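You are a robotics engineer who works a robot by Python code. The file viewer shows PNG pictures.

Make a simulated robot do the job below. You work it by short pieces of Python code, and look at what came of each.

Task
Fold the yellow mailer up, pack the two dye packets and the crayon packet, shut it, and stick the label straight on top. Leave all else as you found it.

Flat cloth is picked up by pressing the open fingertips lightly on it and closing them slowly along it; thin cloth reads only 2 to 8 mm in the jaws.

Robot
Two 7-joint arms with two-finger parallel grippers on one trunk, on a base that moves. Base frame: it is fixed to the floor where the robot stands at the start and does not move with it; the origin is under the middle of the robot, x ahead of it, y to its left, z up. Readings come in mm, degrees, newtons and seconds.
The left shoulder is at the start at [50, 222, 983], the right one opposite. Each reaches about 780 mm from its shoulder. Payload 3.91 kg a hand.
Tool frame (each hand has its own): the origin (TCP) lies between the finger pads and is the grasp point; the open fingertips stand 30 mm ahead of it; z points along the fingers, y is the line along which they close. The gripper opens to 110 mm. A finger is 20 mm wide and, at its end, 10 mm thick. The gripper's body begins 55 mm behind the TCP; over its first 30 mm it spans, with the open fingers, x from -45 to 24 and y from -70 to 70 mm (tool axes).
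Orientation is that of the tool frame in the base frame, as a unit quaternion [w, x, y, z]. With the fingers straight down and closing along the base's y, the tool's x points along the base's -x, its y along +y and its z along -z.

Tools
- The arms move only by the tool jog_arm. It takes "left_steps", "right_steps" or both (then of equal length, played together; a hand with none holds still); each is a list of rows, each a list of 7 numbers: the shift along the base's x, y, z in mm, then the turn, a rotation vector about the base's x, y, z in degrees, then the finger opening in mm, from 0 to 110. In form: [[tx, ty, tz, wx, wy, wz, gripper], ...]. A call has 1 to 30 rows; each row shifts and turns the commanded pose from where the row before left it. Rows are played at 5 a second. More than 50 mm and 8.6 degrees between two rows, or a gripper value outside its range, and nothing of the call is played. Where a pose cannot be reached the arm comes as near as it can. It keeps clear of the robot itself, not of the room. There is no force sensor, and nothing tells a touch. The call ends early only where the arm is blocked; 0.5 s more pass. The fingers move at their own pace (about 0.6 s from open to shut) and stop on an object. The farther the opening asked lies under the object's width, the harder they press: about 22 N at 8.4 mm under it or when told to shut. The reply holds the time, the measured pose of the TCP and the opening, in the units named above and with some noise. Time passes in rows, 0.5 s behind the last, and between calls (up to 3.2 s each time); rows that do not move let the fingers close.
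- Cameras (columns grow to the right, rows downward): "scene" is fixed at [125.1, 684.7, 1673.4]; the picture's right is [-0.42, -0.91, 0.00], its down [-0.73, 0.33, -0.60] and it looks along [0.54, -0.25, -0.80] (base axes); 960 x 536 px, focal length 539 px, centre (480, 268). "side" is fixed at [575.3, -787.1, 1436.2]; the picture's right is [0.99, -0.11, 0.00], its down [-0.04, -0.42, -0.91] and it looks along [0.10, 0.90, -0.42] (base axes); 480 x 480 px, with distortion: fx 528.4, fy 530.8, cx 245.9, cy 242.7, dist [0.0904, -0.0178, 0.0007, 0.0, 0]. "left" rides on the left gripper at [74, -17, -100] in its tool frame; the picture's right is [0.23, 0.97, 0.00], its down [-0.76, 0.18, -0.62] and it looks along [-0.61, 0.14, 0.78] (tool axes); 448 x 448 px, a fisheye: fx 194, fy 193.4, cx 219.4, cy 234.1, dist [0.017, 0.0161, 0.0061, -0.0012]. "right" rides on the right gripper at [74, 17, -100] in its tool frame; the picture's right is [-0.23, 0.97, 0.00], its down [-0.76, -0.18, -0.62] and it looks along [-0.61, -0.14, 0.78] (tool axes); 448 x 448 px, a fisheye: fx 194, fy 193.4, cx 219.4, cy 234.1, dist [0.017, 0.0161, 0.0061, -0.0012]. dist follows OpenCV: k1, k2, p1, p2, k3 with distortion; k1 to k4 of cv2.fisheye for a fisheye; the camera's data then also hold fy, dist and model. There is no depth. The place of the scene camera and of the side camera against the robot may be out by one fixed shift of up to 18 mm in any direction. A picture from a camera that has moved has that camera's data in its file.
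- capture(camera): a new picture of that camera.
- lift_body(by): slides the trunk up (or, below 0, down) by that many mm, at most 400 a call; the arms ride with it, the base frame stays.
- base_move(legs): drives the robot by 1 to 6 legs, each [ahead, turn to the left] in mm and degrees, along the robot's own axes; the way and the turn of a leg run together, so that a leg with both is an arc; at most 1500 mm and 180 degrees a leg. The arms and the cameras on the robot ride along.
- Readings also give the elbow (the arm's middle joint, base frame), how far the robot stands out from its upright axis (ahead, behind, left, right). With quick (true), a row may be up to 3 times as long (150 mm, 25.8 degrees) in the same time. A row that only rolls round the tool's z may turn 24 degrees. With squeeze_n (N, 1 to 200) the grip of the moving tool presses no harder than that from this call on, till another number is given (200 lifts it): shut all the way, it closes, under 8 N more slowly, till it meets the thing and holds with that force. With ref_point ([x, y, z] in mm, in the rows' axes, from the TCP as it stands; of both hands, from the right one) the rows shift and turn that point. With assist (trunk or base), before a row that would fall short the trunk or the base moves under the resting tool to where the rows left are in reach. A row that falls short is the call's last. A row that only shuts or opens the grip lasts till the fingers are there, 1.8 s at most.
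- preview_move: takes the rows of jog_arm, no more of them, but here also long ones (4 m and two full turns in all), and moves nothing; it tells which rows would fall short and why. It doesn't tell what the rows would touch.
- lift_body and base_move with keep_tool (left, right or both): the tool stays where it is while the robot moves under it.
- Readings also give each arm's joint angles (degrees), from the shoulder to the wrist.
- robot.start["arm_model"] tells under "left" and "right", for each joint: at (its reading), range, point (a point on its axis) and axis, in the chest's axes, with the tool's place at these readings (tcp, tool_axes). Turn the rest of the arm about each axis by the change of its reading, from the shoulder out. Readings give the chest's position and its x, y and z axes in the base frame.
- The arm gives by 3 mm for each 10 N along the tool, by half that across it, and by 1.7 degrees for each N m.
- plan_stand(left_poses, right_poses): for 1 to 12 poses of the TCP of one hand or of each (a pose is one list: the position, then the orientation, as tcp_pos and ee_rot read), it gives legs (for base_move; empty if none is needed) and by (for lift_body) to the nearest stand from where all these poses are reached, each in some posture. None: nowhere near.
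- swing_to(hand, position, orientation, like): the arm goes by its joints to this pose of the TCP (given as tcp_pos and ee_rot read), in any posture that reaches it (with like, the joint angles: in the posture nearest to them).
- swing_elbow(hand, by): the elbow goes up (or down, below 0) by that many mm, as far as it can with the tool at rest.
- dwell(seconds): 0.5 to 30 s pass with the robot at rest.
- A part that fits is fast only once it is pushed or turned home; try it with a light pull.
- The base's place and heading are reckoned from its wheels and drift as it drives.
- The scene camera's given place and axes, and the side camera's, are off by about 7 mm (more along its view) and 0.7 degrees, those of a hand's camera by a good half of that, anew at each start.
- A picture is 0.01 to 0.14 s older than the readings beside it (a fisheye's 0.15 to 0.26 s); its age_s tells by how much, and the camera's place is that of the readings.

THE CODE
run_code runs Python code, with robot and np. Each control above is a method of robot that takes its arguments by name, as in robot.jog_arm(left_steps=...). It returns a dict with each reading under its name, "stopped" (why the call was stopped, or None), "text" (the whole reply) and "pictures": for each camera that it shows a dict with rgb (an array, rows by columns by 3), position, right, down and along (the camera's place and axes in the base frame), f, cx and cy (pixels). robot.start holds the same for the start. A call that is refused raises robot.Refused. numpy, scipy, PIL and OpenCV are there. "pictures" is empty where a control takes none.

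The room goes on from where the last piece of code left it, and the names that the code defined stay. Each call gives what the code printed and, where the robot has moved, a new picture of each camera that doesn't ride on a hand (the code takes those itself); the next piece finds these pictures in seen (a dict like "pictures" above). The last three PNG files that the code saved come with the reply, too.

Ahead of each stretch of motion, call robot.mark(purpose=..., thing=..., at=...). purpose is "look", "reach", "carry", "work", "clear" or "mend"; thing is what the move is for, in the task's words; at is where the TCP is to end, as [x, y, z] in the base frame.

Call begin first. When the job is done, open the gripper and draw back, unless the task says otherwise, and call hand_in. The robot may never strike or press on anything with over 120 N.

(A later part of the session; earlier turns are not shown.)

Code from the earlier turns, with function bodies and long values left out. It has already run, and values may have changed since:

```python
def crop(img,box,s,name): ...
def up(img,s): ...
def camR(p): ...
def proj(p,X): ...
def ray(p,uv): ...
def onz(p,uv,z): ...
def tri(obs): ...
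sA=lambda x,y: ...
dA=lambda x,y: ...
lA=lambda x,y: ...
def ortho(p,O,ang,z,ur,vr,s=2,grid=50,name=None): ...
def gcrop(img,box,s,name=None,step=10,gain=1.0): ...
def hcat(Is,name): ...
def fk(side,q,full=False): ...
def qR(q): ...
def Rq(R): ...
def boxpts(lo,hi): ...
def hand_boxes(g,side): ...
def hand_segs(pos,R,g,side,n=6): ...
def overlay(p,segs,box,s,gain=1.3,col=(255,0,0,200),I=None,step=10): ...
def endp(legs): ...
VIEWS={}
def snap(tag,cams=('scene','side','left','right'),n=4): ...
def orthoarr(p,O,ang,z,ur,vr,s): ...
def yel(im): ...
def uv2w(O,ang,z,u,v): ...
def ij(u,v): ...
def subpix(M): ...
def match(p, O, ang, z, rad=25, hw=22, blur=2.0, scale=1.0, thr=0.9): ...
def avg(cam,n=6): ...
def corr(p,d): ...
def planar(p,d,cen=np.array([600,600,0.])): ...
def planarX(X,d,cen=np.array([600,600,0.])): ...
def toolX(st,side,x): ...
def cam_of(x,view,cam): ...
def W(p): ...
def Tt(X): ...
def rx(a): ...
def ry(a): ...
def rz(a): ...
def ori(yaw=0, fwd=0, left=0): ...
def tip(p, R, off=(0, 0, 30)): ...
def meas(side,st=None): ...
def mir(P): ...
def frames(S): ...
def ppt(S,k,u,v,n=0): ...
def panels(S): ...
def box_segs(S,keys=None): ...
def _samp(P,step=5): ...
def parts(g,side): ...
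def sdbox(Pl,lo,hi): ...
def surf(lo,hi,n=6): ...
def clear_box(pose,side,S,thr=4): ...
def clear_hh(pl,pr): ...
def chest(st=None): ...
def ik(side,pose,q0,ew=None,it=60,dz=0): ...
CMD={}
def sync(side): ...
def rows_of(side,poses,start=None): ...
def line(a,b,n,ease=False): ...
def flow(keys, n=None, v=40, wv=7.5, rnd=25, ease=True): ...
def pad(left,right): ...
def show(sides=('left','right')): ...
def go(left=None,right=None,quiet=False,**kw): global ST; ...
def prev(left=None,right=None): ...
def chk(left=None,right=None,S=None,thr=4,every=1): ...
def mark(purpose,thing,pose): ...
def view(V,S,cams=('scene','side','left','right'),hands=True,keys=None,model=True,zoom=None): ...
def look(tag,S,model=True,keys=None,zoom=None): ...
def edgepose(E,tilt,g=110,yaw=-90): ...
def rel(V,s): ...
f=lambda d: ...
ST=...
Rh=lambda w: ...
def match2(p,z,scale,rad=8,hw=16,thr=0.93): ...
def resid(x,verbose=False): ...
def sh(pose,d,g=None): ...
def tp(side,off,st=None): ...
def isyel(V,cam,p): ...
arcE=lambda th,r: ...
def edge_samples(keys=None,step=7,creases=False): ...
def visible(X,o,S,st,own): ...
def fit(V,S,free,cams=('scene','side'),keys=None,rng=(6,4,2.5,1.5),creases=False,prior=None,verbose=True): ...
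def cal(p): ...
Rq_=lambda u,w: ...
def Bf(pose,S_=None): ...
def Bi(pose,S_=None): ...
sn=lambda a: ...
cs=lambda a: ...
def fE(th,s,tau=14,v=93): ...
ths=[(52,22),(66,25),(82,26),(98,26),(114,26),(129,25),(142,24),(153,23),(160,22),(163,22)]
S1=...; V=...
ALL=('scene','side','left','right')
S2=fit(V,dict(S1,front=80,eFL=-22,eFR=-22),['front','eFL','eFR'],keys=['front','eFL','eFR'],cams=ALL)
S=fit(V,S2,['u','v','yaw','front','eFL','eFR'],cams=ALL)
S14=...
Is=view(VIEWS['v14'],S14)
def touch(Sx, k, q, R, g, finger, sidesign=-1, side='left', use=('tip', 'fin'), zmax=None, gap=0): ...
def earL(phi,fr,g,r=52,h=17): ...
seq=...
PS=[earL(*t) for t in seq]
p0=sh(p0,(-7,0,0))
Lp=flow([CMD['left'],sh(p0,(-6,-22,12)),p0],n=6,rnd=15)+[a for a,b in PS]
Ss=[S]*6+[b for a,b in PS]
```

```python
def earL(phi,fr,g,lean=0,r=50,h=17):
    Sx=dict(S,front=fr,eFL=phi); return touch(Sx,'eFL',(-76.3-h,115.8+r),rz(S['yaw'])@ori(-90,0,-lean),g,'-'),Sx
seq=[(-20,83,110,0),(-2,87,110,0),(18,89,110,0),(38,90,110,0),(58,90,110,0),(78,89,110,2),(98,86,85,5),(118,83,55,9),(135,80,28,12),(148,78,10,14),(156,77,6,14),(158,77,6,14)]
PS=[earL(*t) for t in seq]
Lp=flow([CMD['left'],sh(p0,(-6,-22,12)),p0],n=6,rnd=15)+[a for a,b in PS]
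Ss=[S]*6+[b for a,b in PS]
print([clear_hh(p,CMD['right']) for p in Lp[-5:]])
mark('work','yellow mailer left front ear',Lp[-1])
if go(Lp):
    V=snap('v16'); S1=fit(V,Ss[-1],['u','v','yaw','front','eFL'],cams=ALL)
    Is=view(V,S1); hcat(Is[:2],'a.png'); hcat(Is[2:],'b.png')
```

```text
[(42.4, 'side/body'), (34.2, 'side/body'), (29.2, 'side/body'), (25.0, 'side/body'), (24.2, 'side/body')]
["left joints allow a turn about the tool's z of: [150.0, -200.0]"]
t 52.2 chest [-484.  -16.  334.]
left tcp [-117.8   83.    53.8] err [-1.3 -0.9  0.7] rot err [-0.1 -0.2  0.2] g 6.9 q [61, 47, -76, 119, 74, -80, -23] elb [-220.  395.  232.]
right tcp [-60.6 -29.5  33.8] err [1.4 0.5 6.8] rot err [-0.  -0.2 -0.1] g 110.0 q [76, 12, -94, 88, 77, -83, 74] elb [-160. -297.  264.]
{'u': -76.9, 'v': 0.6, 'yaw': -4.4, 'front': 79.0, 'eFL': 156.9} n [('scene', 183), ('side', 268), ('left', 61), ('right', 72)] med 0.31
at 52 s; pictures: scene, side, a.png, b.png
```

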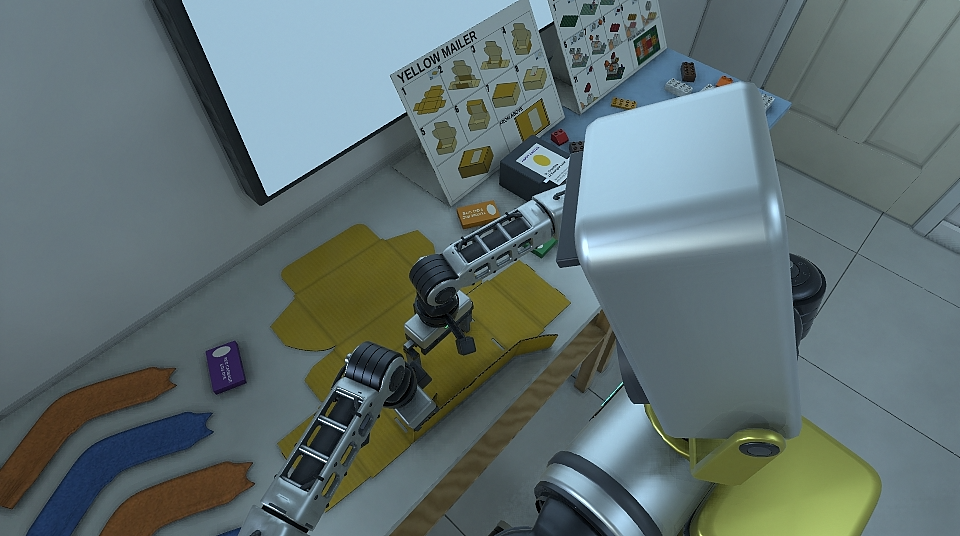

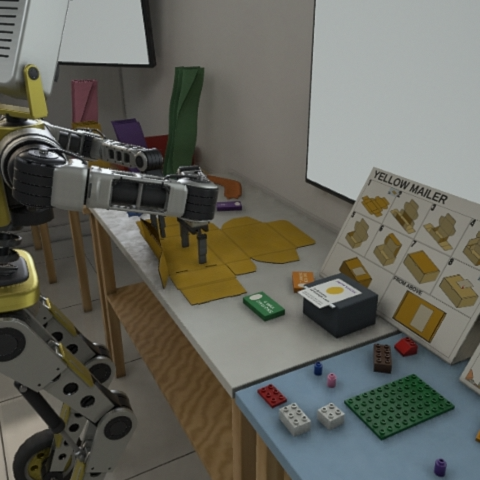

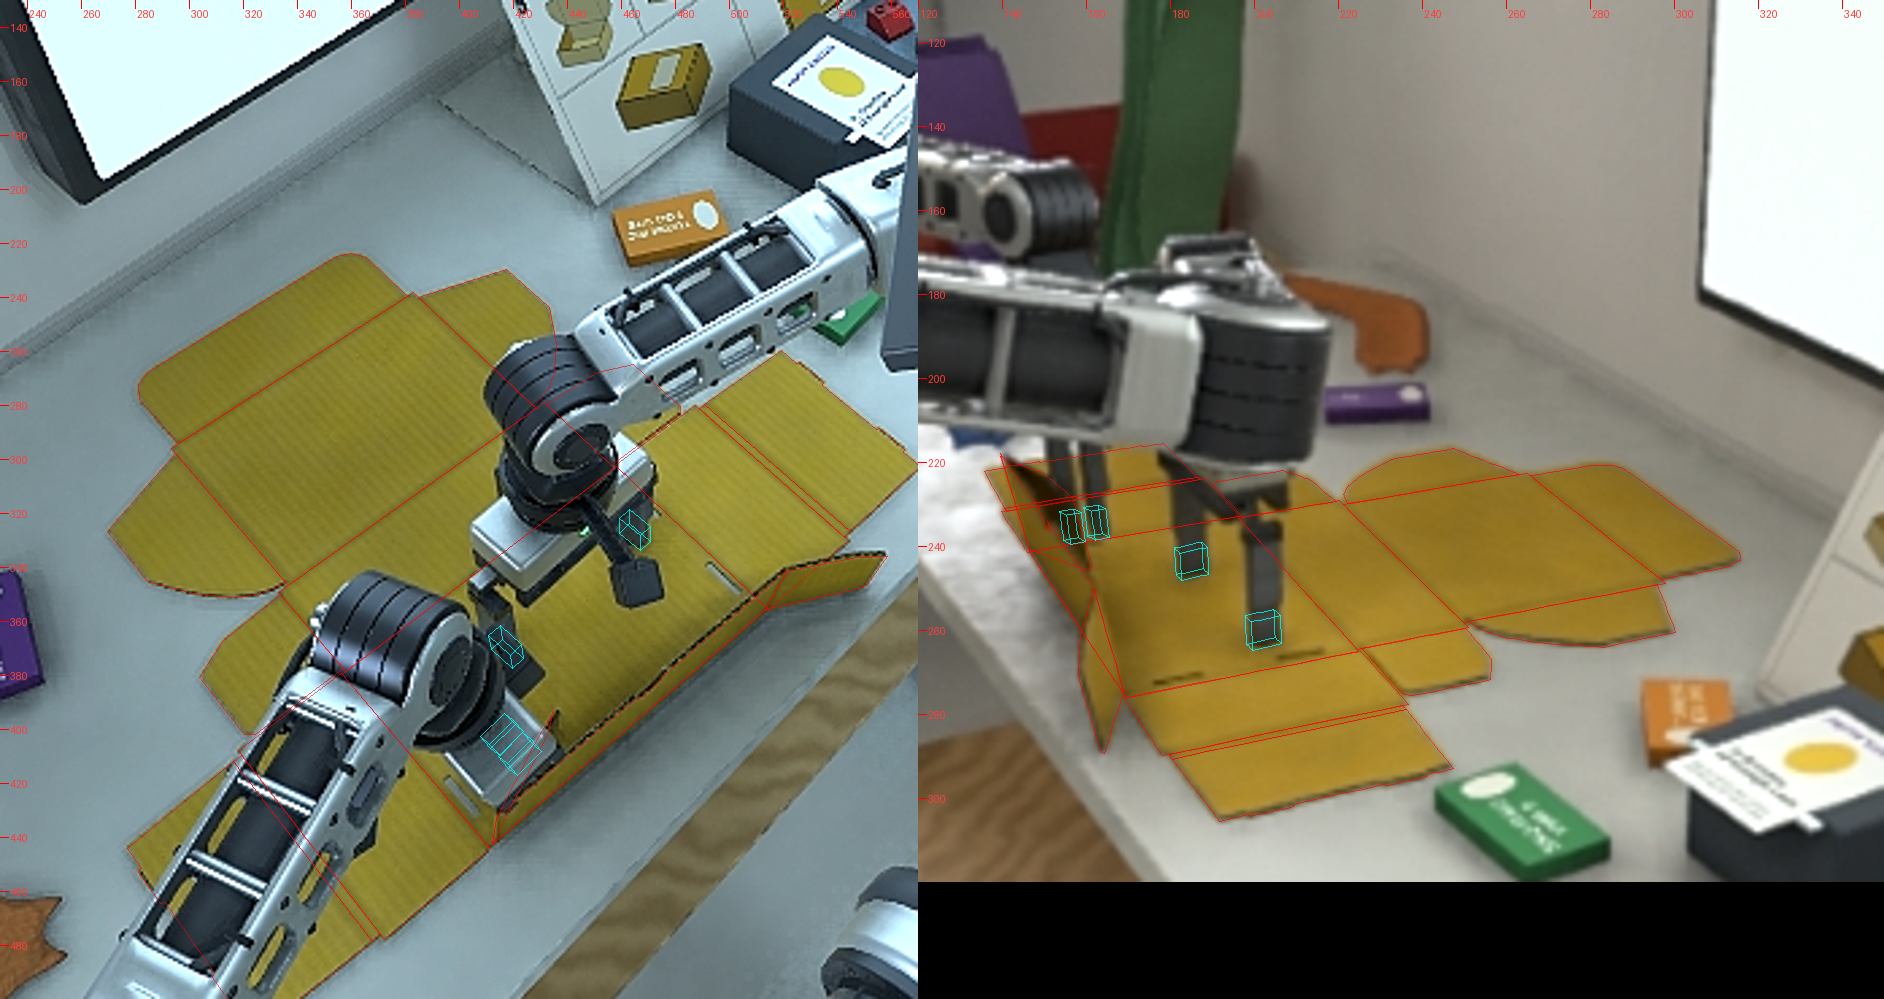

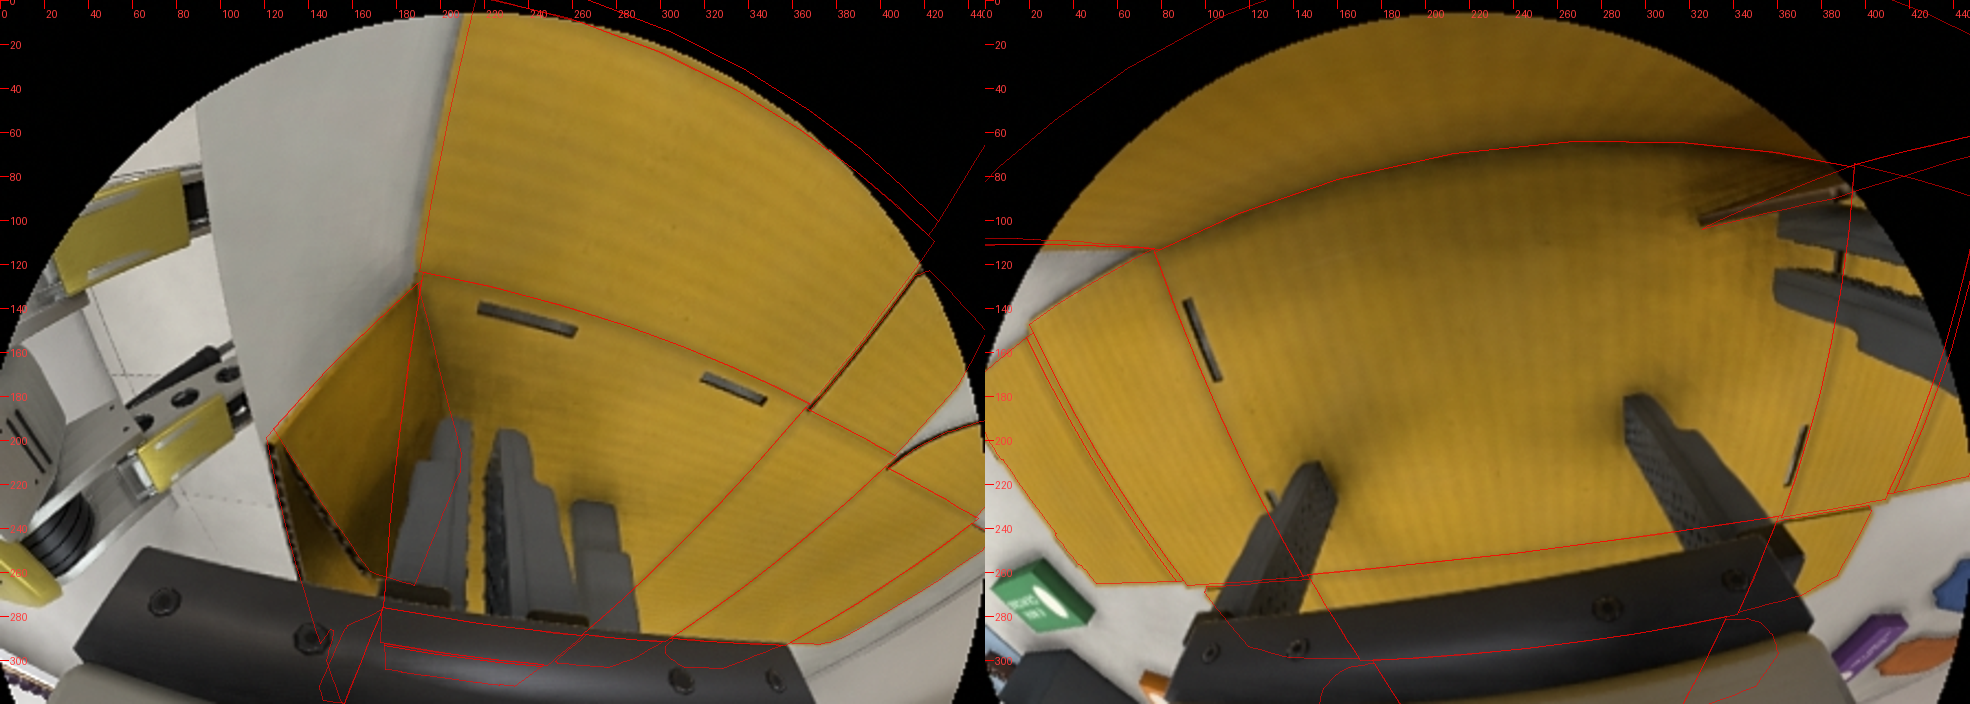

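```python
S=S1
seq=[(146,79,6,14),(126,80,6,11),(104,81,6,8),(84,81,6,4)]
Lp=[earL(*t)[0] for t in seq]
Lp+=flow([Lp[-1],Bf((tip((5,165,30),ori(-75)),ori(-75),10))],n=3,ease=False)+[Bf((tip((8,167,31),ori(-73)),ori(-73),10))]
mark('clear','yellow mailer left front ear',Lp[-1])
if go(Lp):
    V=snap('v17')
    for f0 in (65,80,95,110): S2=fit(V,dict(S,front=81,eFL=f0),['front','eFL'],keys=['front','eFL','eFR'],cams=ALL)
    Is=view(V,S1,model=False); hcat(Is[:2],'a.png'); hcat(Is[2:],'b.png')
```

```text
["left joints allow a turn about the tool's z of: [150.0, -190.0]"]
t 54.3 chest [-484.  -16.  334.]
left tcp [-56.2 166.9  61.7] err [-0.1  0.4  0.7] rot err [-0.2 -0.1  0.2] g 9.8 q [66, 49, -75, 108, 74, -91, -18] elb [-219.  407.  251.]
right tcp [-60.6 -29.5  33.8] err [1.4 0.5 6.8] rot err [-0.  -0.2 -0.1] g 110.0 q [76, 12, -94, 88, 77, -83, 74] elb [-160. -297.  264.]
{'front': 79.3, 'eFL': 82.5} n [('scene', 62), ('side', 48), ('left', 12), ('right', 6)] med 0.36
{'front': 79.3, 'eFL': 82.4} n [('scene', 62), ('side', 48), ('left', 12), ('right', 6)] med 0.36
{'front': 79.2, 'eFL': 82.4} n [('scene', 62), ('side', 48), ('left', 12), ('right', 6)] med 0.34
{'front': 79.2, 'eFL': 82.4} n [('scene', 62), ('side', 48), ('left', 12), ('right', 5)] med 0.32
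at 54 s; pictures: scene, side, a.png, b.png
```

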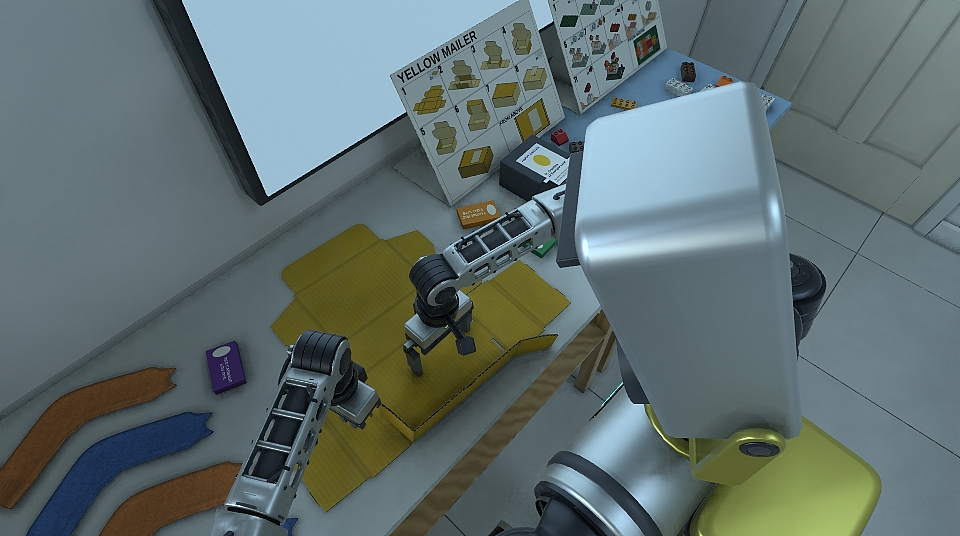

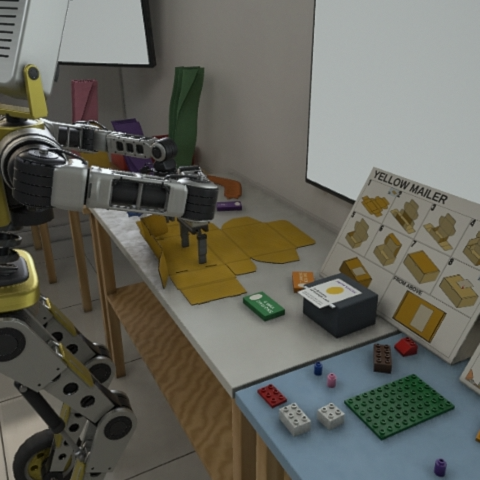

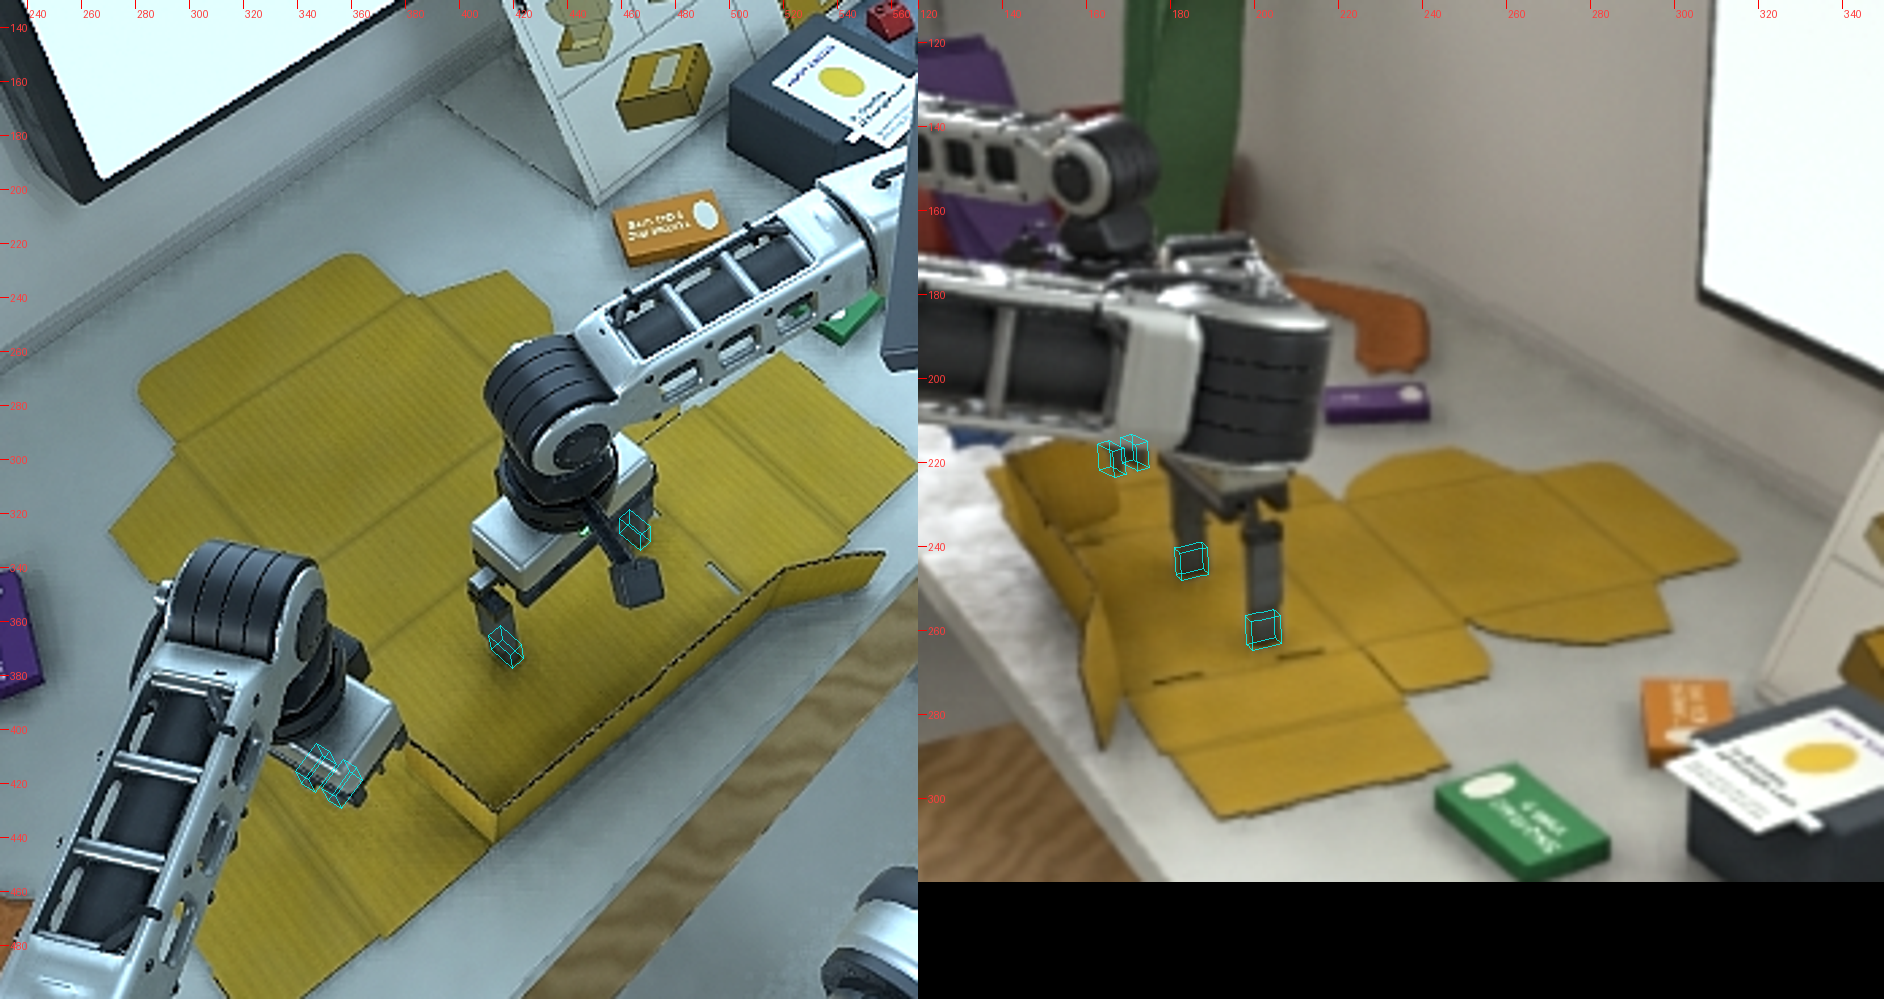

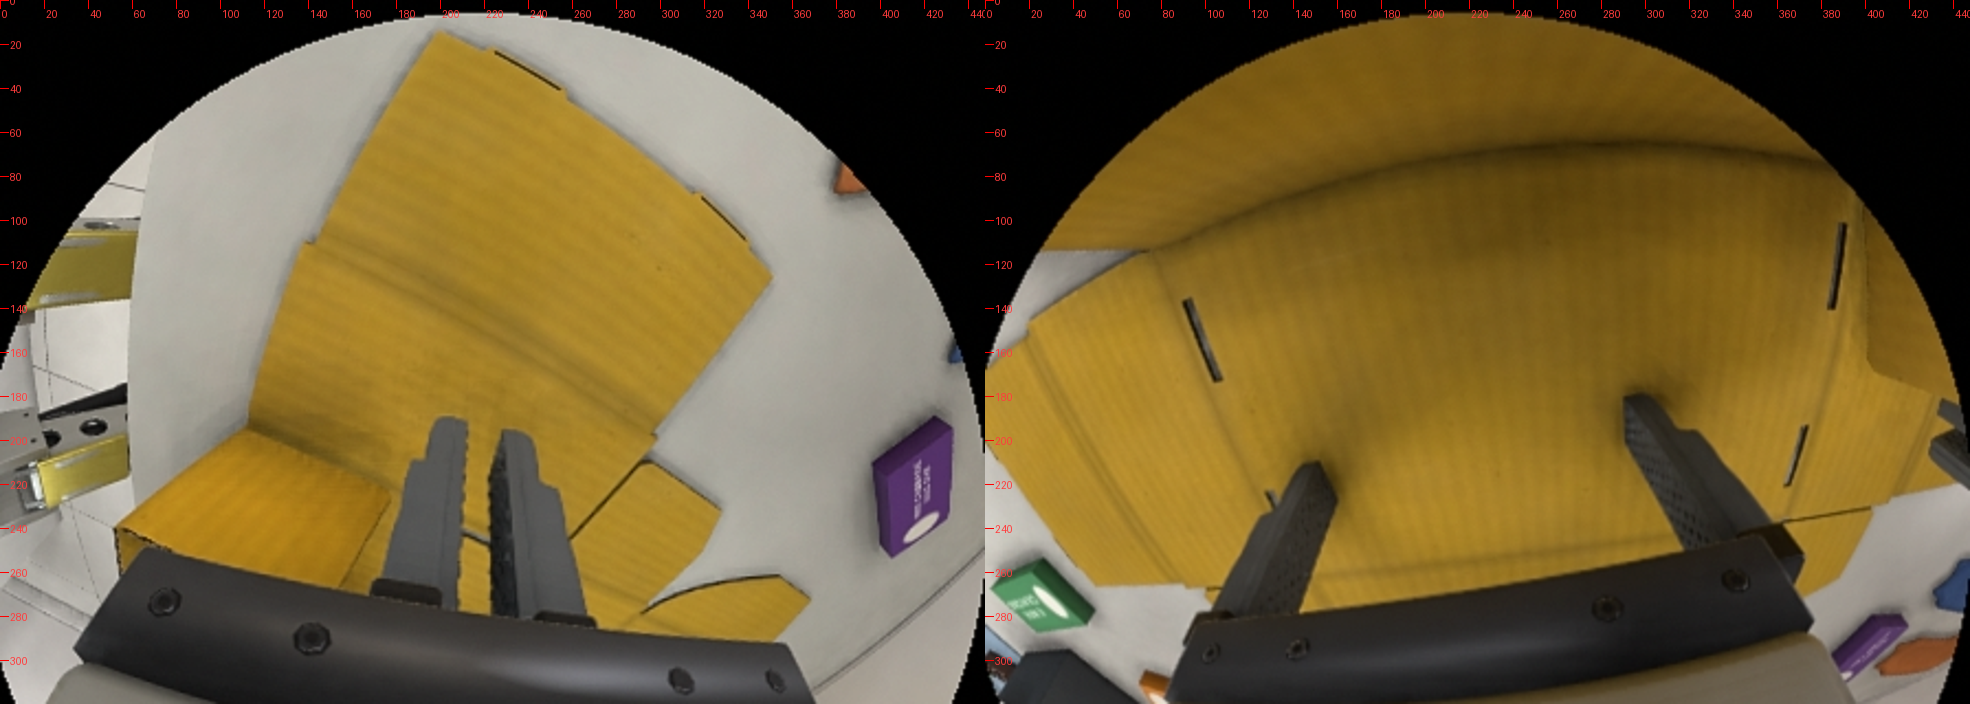

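```python
S=S2
def outE(v,w,tau,g,u=105,fwd=0):
    R=ori(0,fwd,-tau); return Bf((tip((u,v,w),R,(0,g/2,30)),R,g))
Lp=flow([CMD['left'],outE(200,32,2.3,100,u=95),outE(193,10,2.3,108)],v=40,wv=8,rnd=30)+line(outE(193,10,2.3,108),outE(193,-0.6,2.3,108),2,ease=False)
Lp[-2]=outE(193,3,2.3,108)
chk(Lp,None,S,every=2); prev(Lp)
mark('reach','yellow mailer left back ear',Lp[-1])
go(Lp)
def loc(side,off): 
    p,R,g=Bi(meas(side)); return (p+R@np.array(off,float)).round(1)
print('E',loc('left',(0,54,30)),'inner',loc('left',(0,-54,30)))
V=snap('v18'); S1=fit(V,S,['u','v','yaw'],cams=('left',),keys=['eBL','oL','iL','dL'])
Is=view(V,S,zoom={'left':((160,120,400,300),4.5)}); hcat([Is[0],Is[2]],'a.png')
```

```text
left 13 rows; max step 14.2 8.1
0 (81.3, 'side/fin+') ('L', {}) 
2 (76.4, 'body/fin+') ('L', {}) 
4 (68.8, 'body/body') ('L', {}) 
6 (68.7, 'fin-/fin+') ('L', {}) 
8 (69.3, 'fin-/fin+') ('L', {}) 
10 (70.0, 'body/body') ('L', {}) 
12 (70.0, 'body/body') ('L', {'tip-/back': 1.7, 'tip+/table': -1.0, 'tip-/table': 3.7}) 
every row is in reach
["left joints allow a turn about the tool's z of: [210.0, -160.0]"]
t 57.1 chest [-483.  -16.  333.]
left tcp [ 39.6 132.5  32.1] err [1.1 0.2 0.6] rot err [ 0.1  0.1 -0.2] g 107.5 q [66, 32, -72, 78, 71, -88, 41] elb [-175.  333.  231.]
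right tcp [-60.7 -29.5  33.8] err [1.3 0.5 6.8] rot err [-0.  -0.2 -0.1] g 110.0 q [77, 13, -94, 88, 77, -83, 74] elb [-159. -298.  263.]
E [106.2 193.3   0.1] inner [105.8  85.4   4.2]
{'u': -76.0, 'v': -1.1, 'yaw': -4.6} n [('left', 59)] med 0.23
at 57 s; pictures: scene, side, a.png
```

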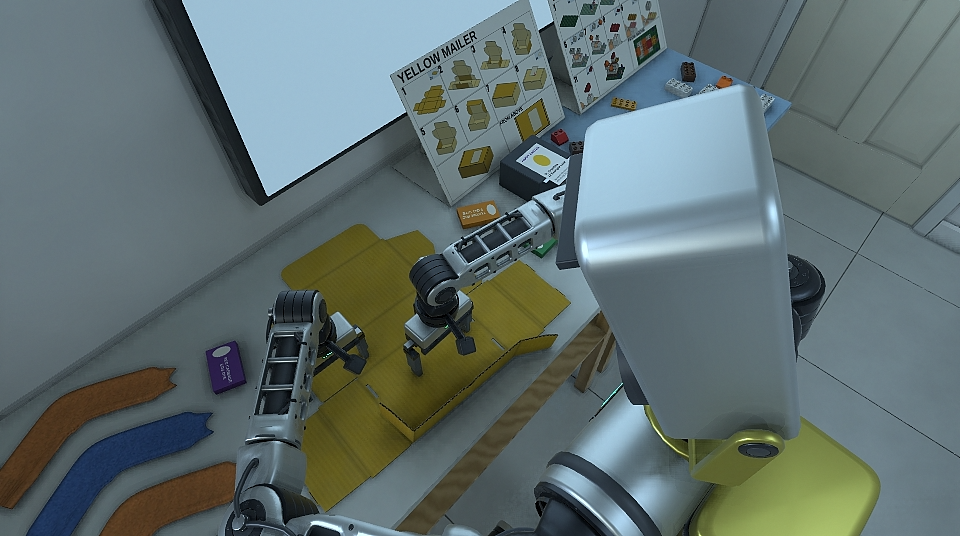

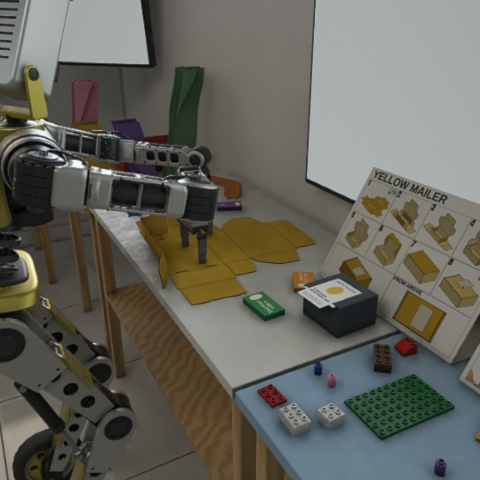

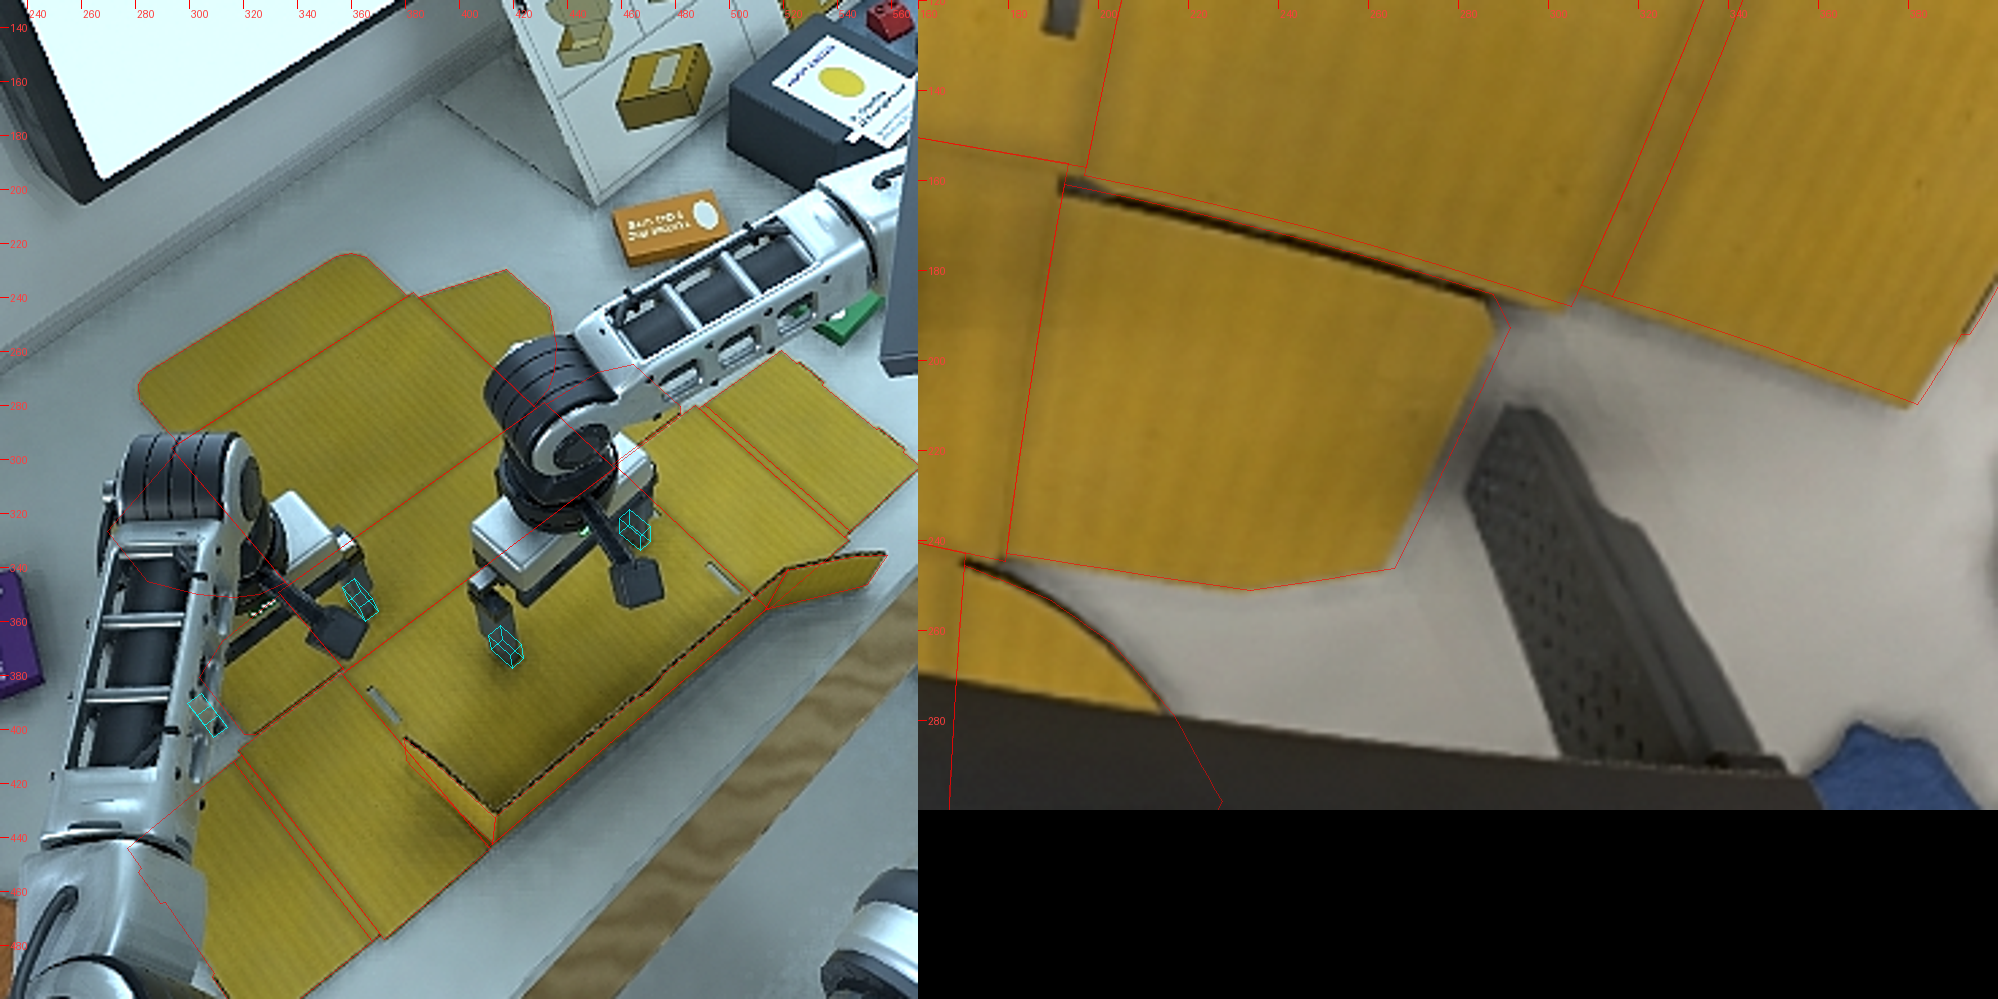

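```python
mark('work','yellow mailer left back ear',outE(150,60,2.3,100))
a=outE(189,-0.3,2.3,108)
go([a,sh(a,(0,0,0),0)],squeeze_n=4.5)
g=ST['left_gripper_width']; print('E',loc('left',(0,g/2,30)))
V=snap('v19',n=2)
gcrop(V['left']['rgb'],(160,120,400,300),4.5,'a.png',gain=1.4)
```

```text
["left joints allow a turn about the tool's z of: [210.0, -160.0]"]
t 62.4 chest [-483.  -15.  333.]
left tcp [ 39.3 132.3  31.3] err [ 1.   3.9 -0.5] rot err [0.7 0.2 0.3] g 94.0 q [66, 31, -72, 78, 70, -89, 42] elb [-174.  329.  230.]
right tcp [-60.7 -29.6  33.8] err [1.3 0.4 6.8] rot err [-0.  -0.2 -0.1] g 110.0 q [76, 13, -94, 88, 77, -83, 74] elb [-159. -298.  263.]
E [105.3 186.4   0. ]
at 63 s; pictures: scene, side, a.png
```

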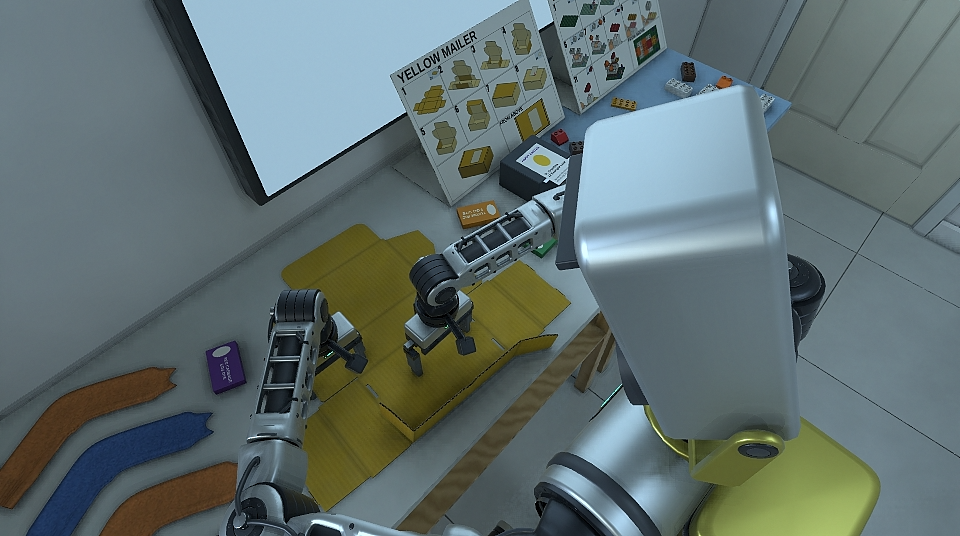

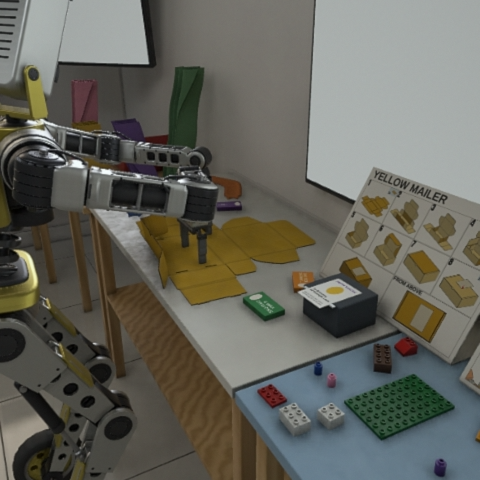

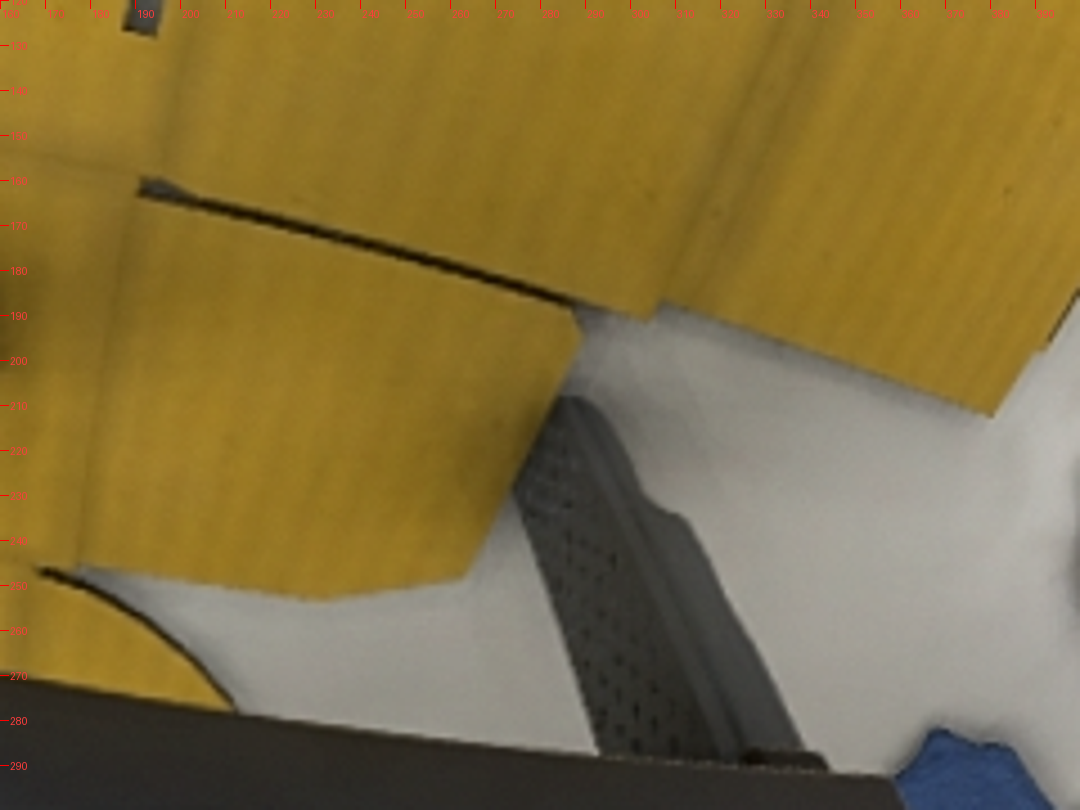

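```python
c0=Bi(CMD['left'])
Lp=[]
for th,h in ((3,3.7),(9,11),(17,20.5),(26,30.5),(35,39.5),(44,47.5),(52,53.5),(58,57),(60,57.8)):
    Lp.append(Bf((c0[0]+[0,72.1*(cs(th)-1),h],c0[1],0)))
go(Lp)
g=ST['left_gripper_width']; print('E',loc('left',(0,g/2,30)))
V=snap('v20',n=3)
Is=view(V,S,model=False); hcat(Is[:2],'a.png'); hcat(Is[2:],'b.png')
```

```text
["left joints allow a turn about the tool's z of: [220.0, -130.0]"]
t 66.8 chest [-484.  -17.  333.]
left tcp [36.3 95.8 92.2] err [0.8 3.4 2.6] rot err [ 1.1 -0.1  0.3] g 94.1 q [71, 27, -70, 80, 72, -97, 47] elb [-157.  311.  254.]
right tcp [-61.2 -29.8  33.8] err [0.8 0.2 6.8] rot err [-0.  -0.2 -0.2] g 109.5 q [76, 13, -94, 88, 77, -83, 74] elb [-159. -298.  263.]
E [105.3 150.   61.2]
at 67 s; pictures: scene, side, a.png, b.png
```

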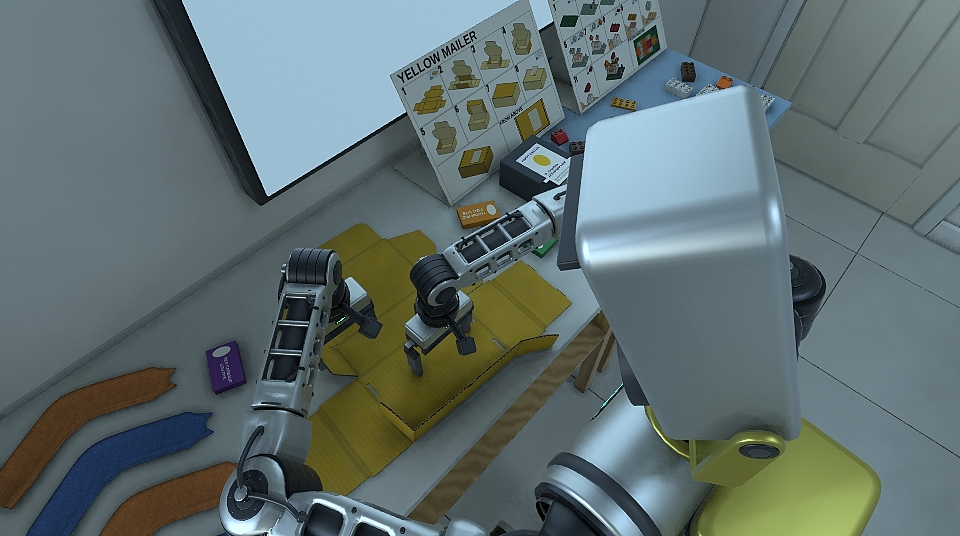

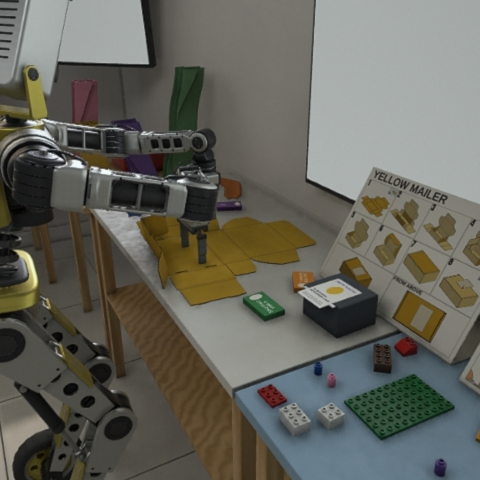

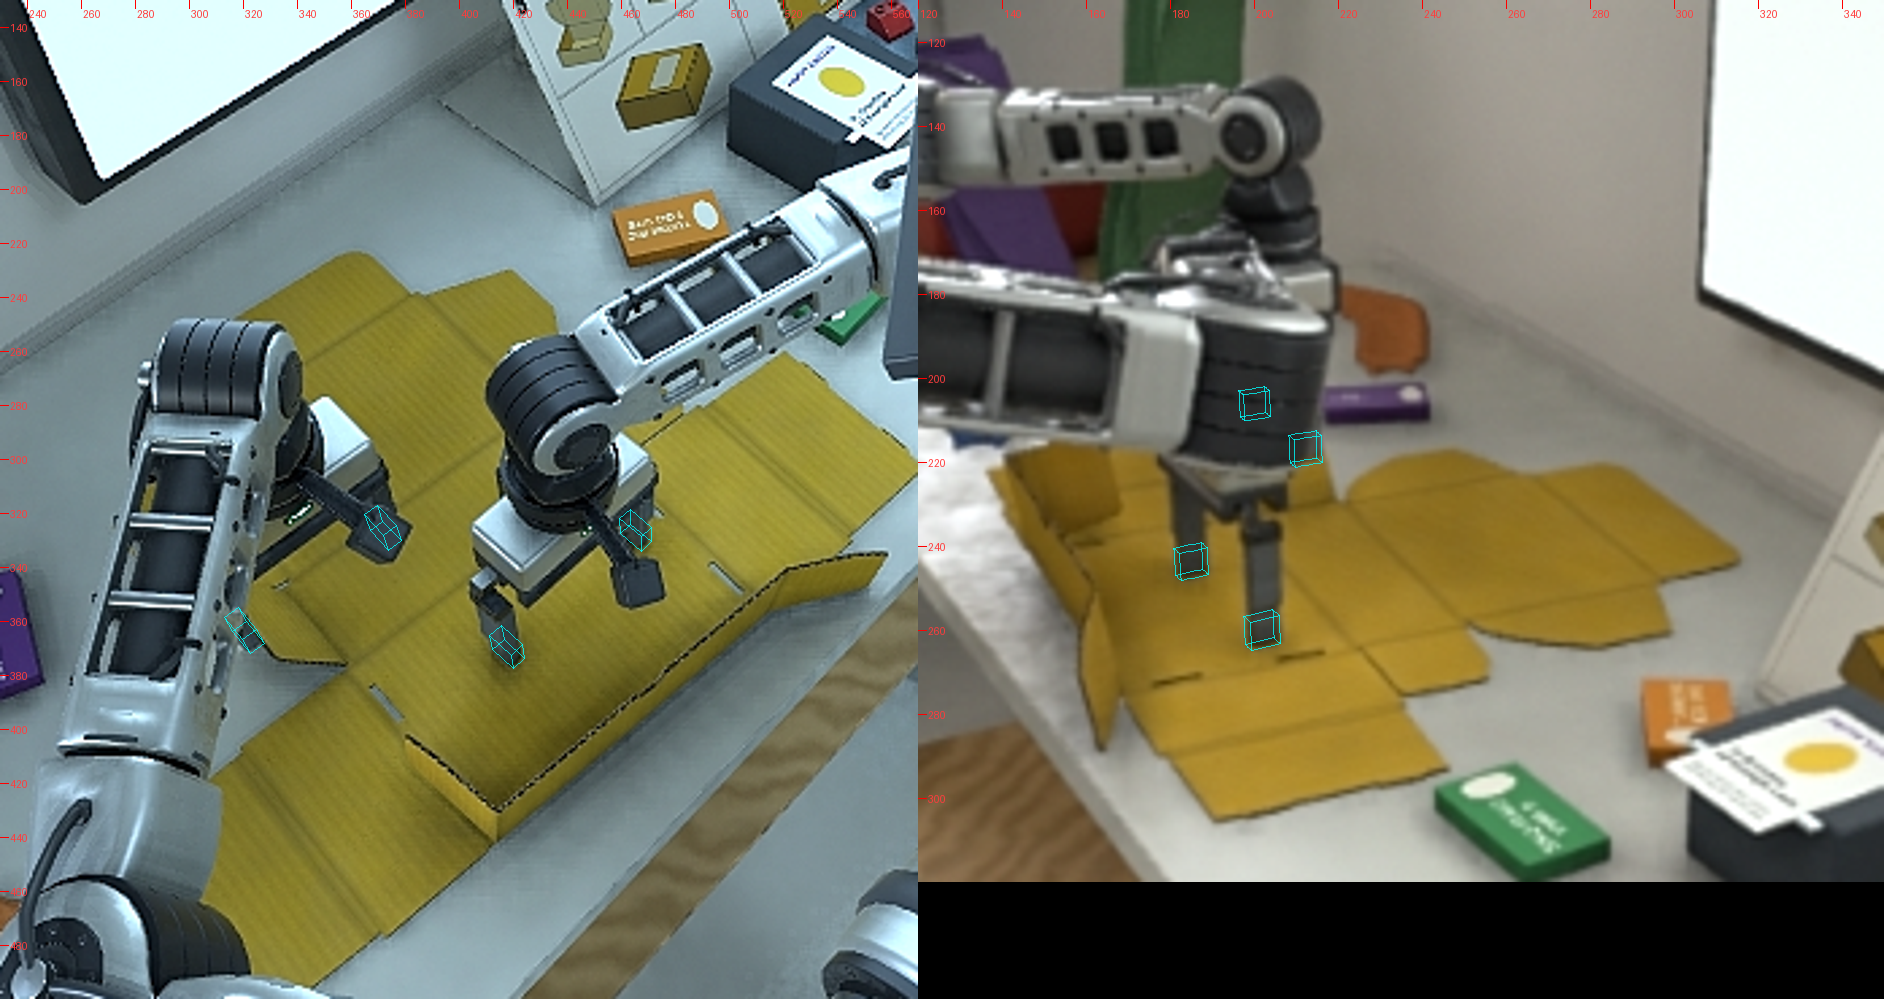

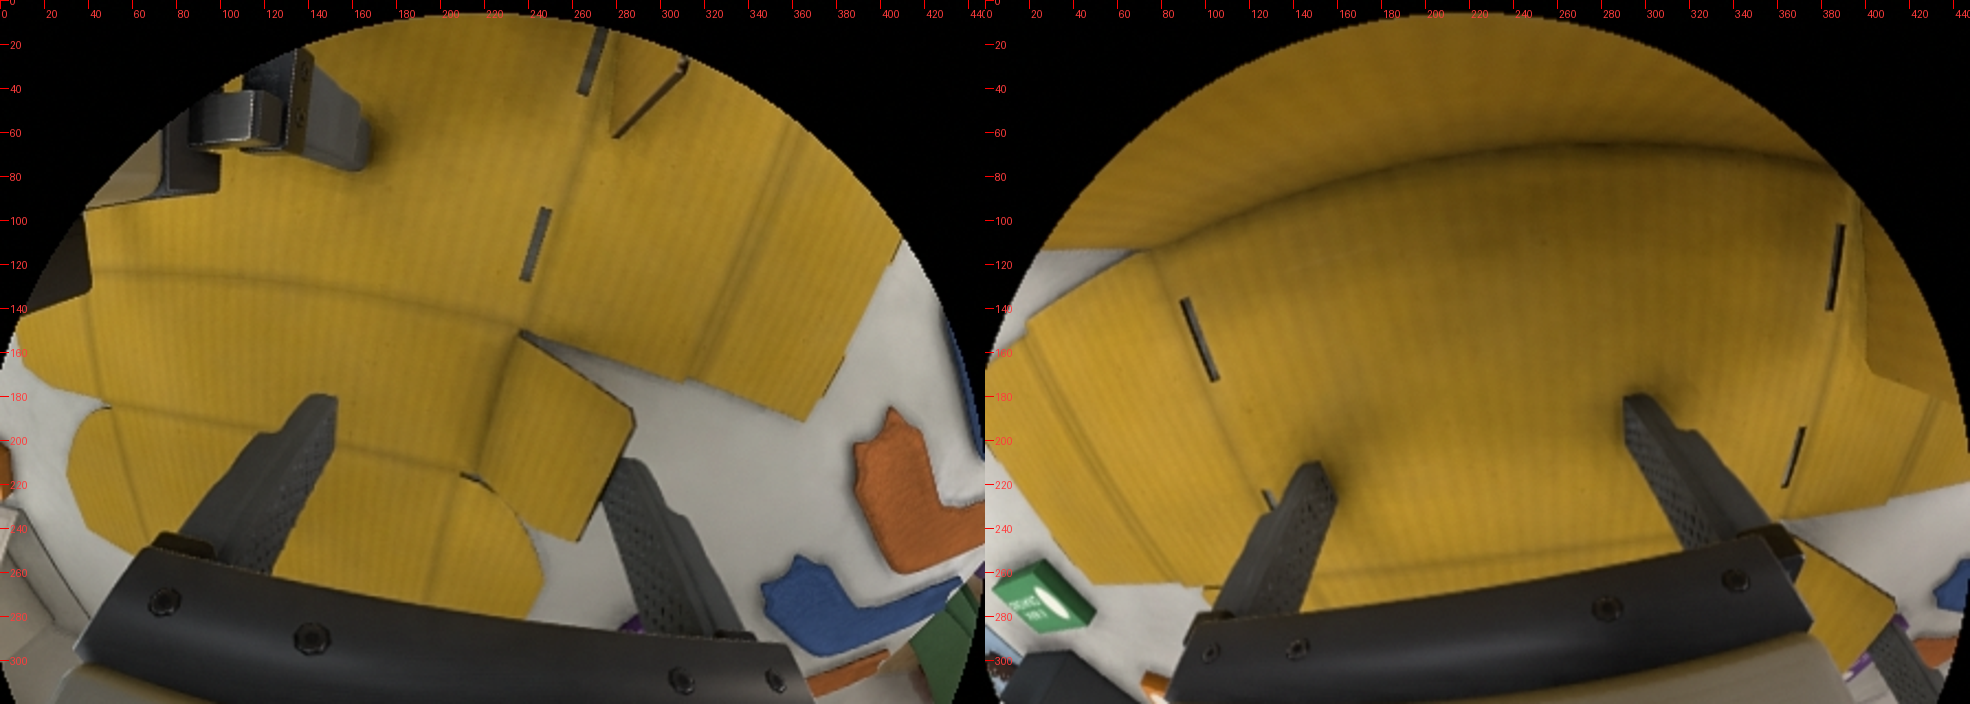

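```python
c1=CMD['left']
k1=outE(160,68,2.3,100); k2=outE(196,56,10,70); k3=outE(202,26,20,40)
Lp=[k1]+flow([k1,k2,k3],n=5,rnd=15)
mark('work','yellow mailer left back ear',k3)
go(Lp,squeeze_n=200)
V=snap('v21',n=3)
for f0 in (15,25,35): S1=fit(V,dict(S,eBL=f0),['u','v','yaw','eBL'],cams=ALL)
Is=view(V,S1); hcat([Is[0],Is[2]],'a.png')
```

```text
["left joints allow a turn about the tool's z of: [190.0, -140.0]"]
t 69.0 chest [-482.  -17.  333.]
left tcp [ 44.4 186.4  62. ] err [1.7 1.  1. ] rot err [ 0.1 -0.1  0.3] g 39.8 q [62, 43, -61, 77, 86, -84, 26] elb [-208.  383.  232.]
right tcp [-61.2 -29.8  33.8] err [0.9 0.2 6.8] rot err [-0.  -0.1 -0.2] g 109.5 q [76, 13, -94, 88, 77, -83, 74] elb [-159. -298.  263.]
{'u': -77.4, 'v': -1.1, 'yaw': -4.8, 'eBL': 27.4} n [('scene', 243), ('side', 260), ('left', 107), ('right', 66)] med 0.28
{'u': -77.4, 'v': -1.0, 'yaw': -4.8, 'eBL': 27.4} n [('scene', 243), ('side', 260), ('left', 107), ('right', 66)] med 0.28
{'u': -77.4, 'v': -1.0, 'yaw': -4.8, 'eBL': 27.4} n [('scene', 243), ('side', 260), ('left', 107), ('right', 66)] med 0.28
at 69 s; pictures: scene, side, a.png
```

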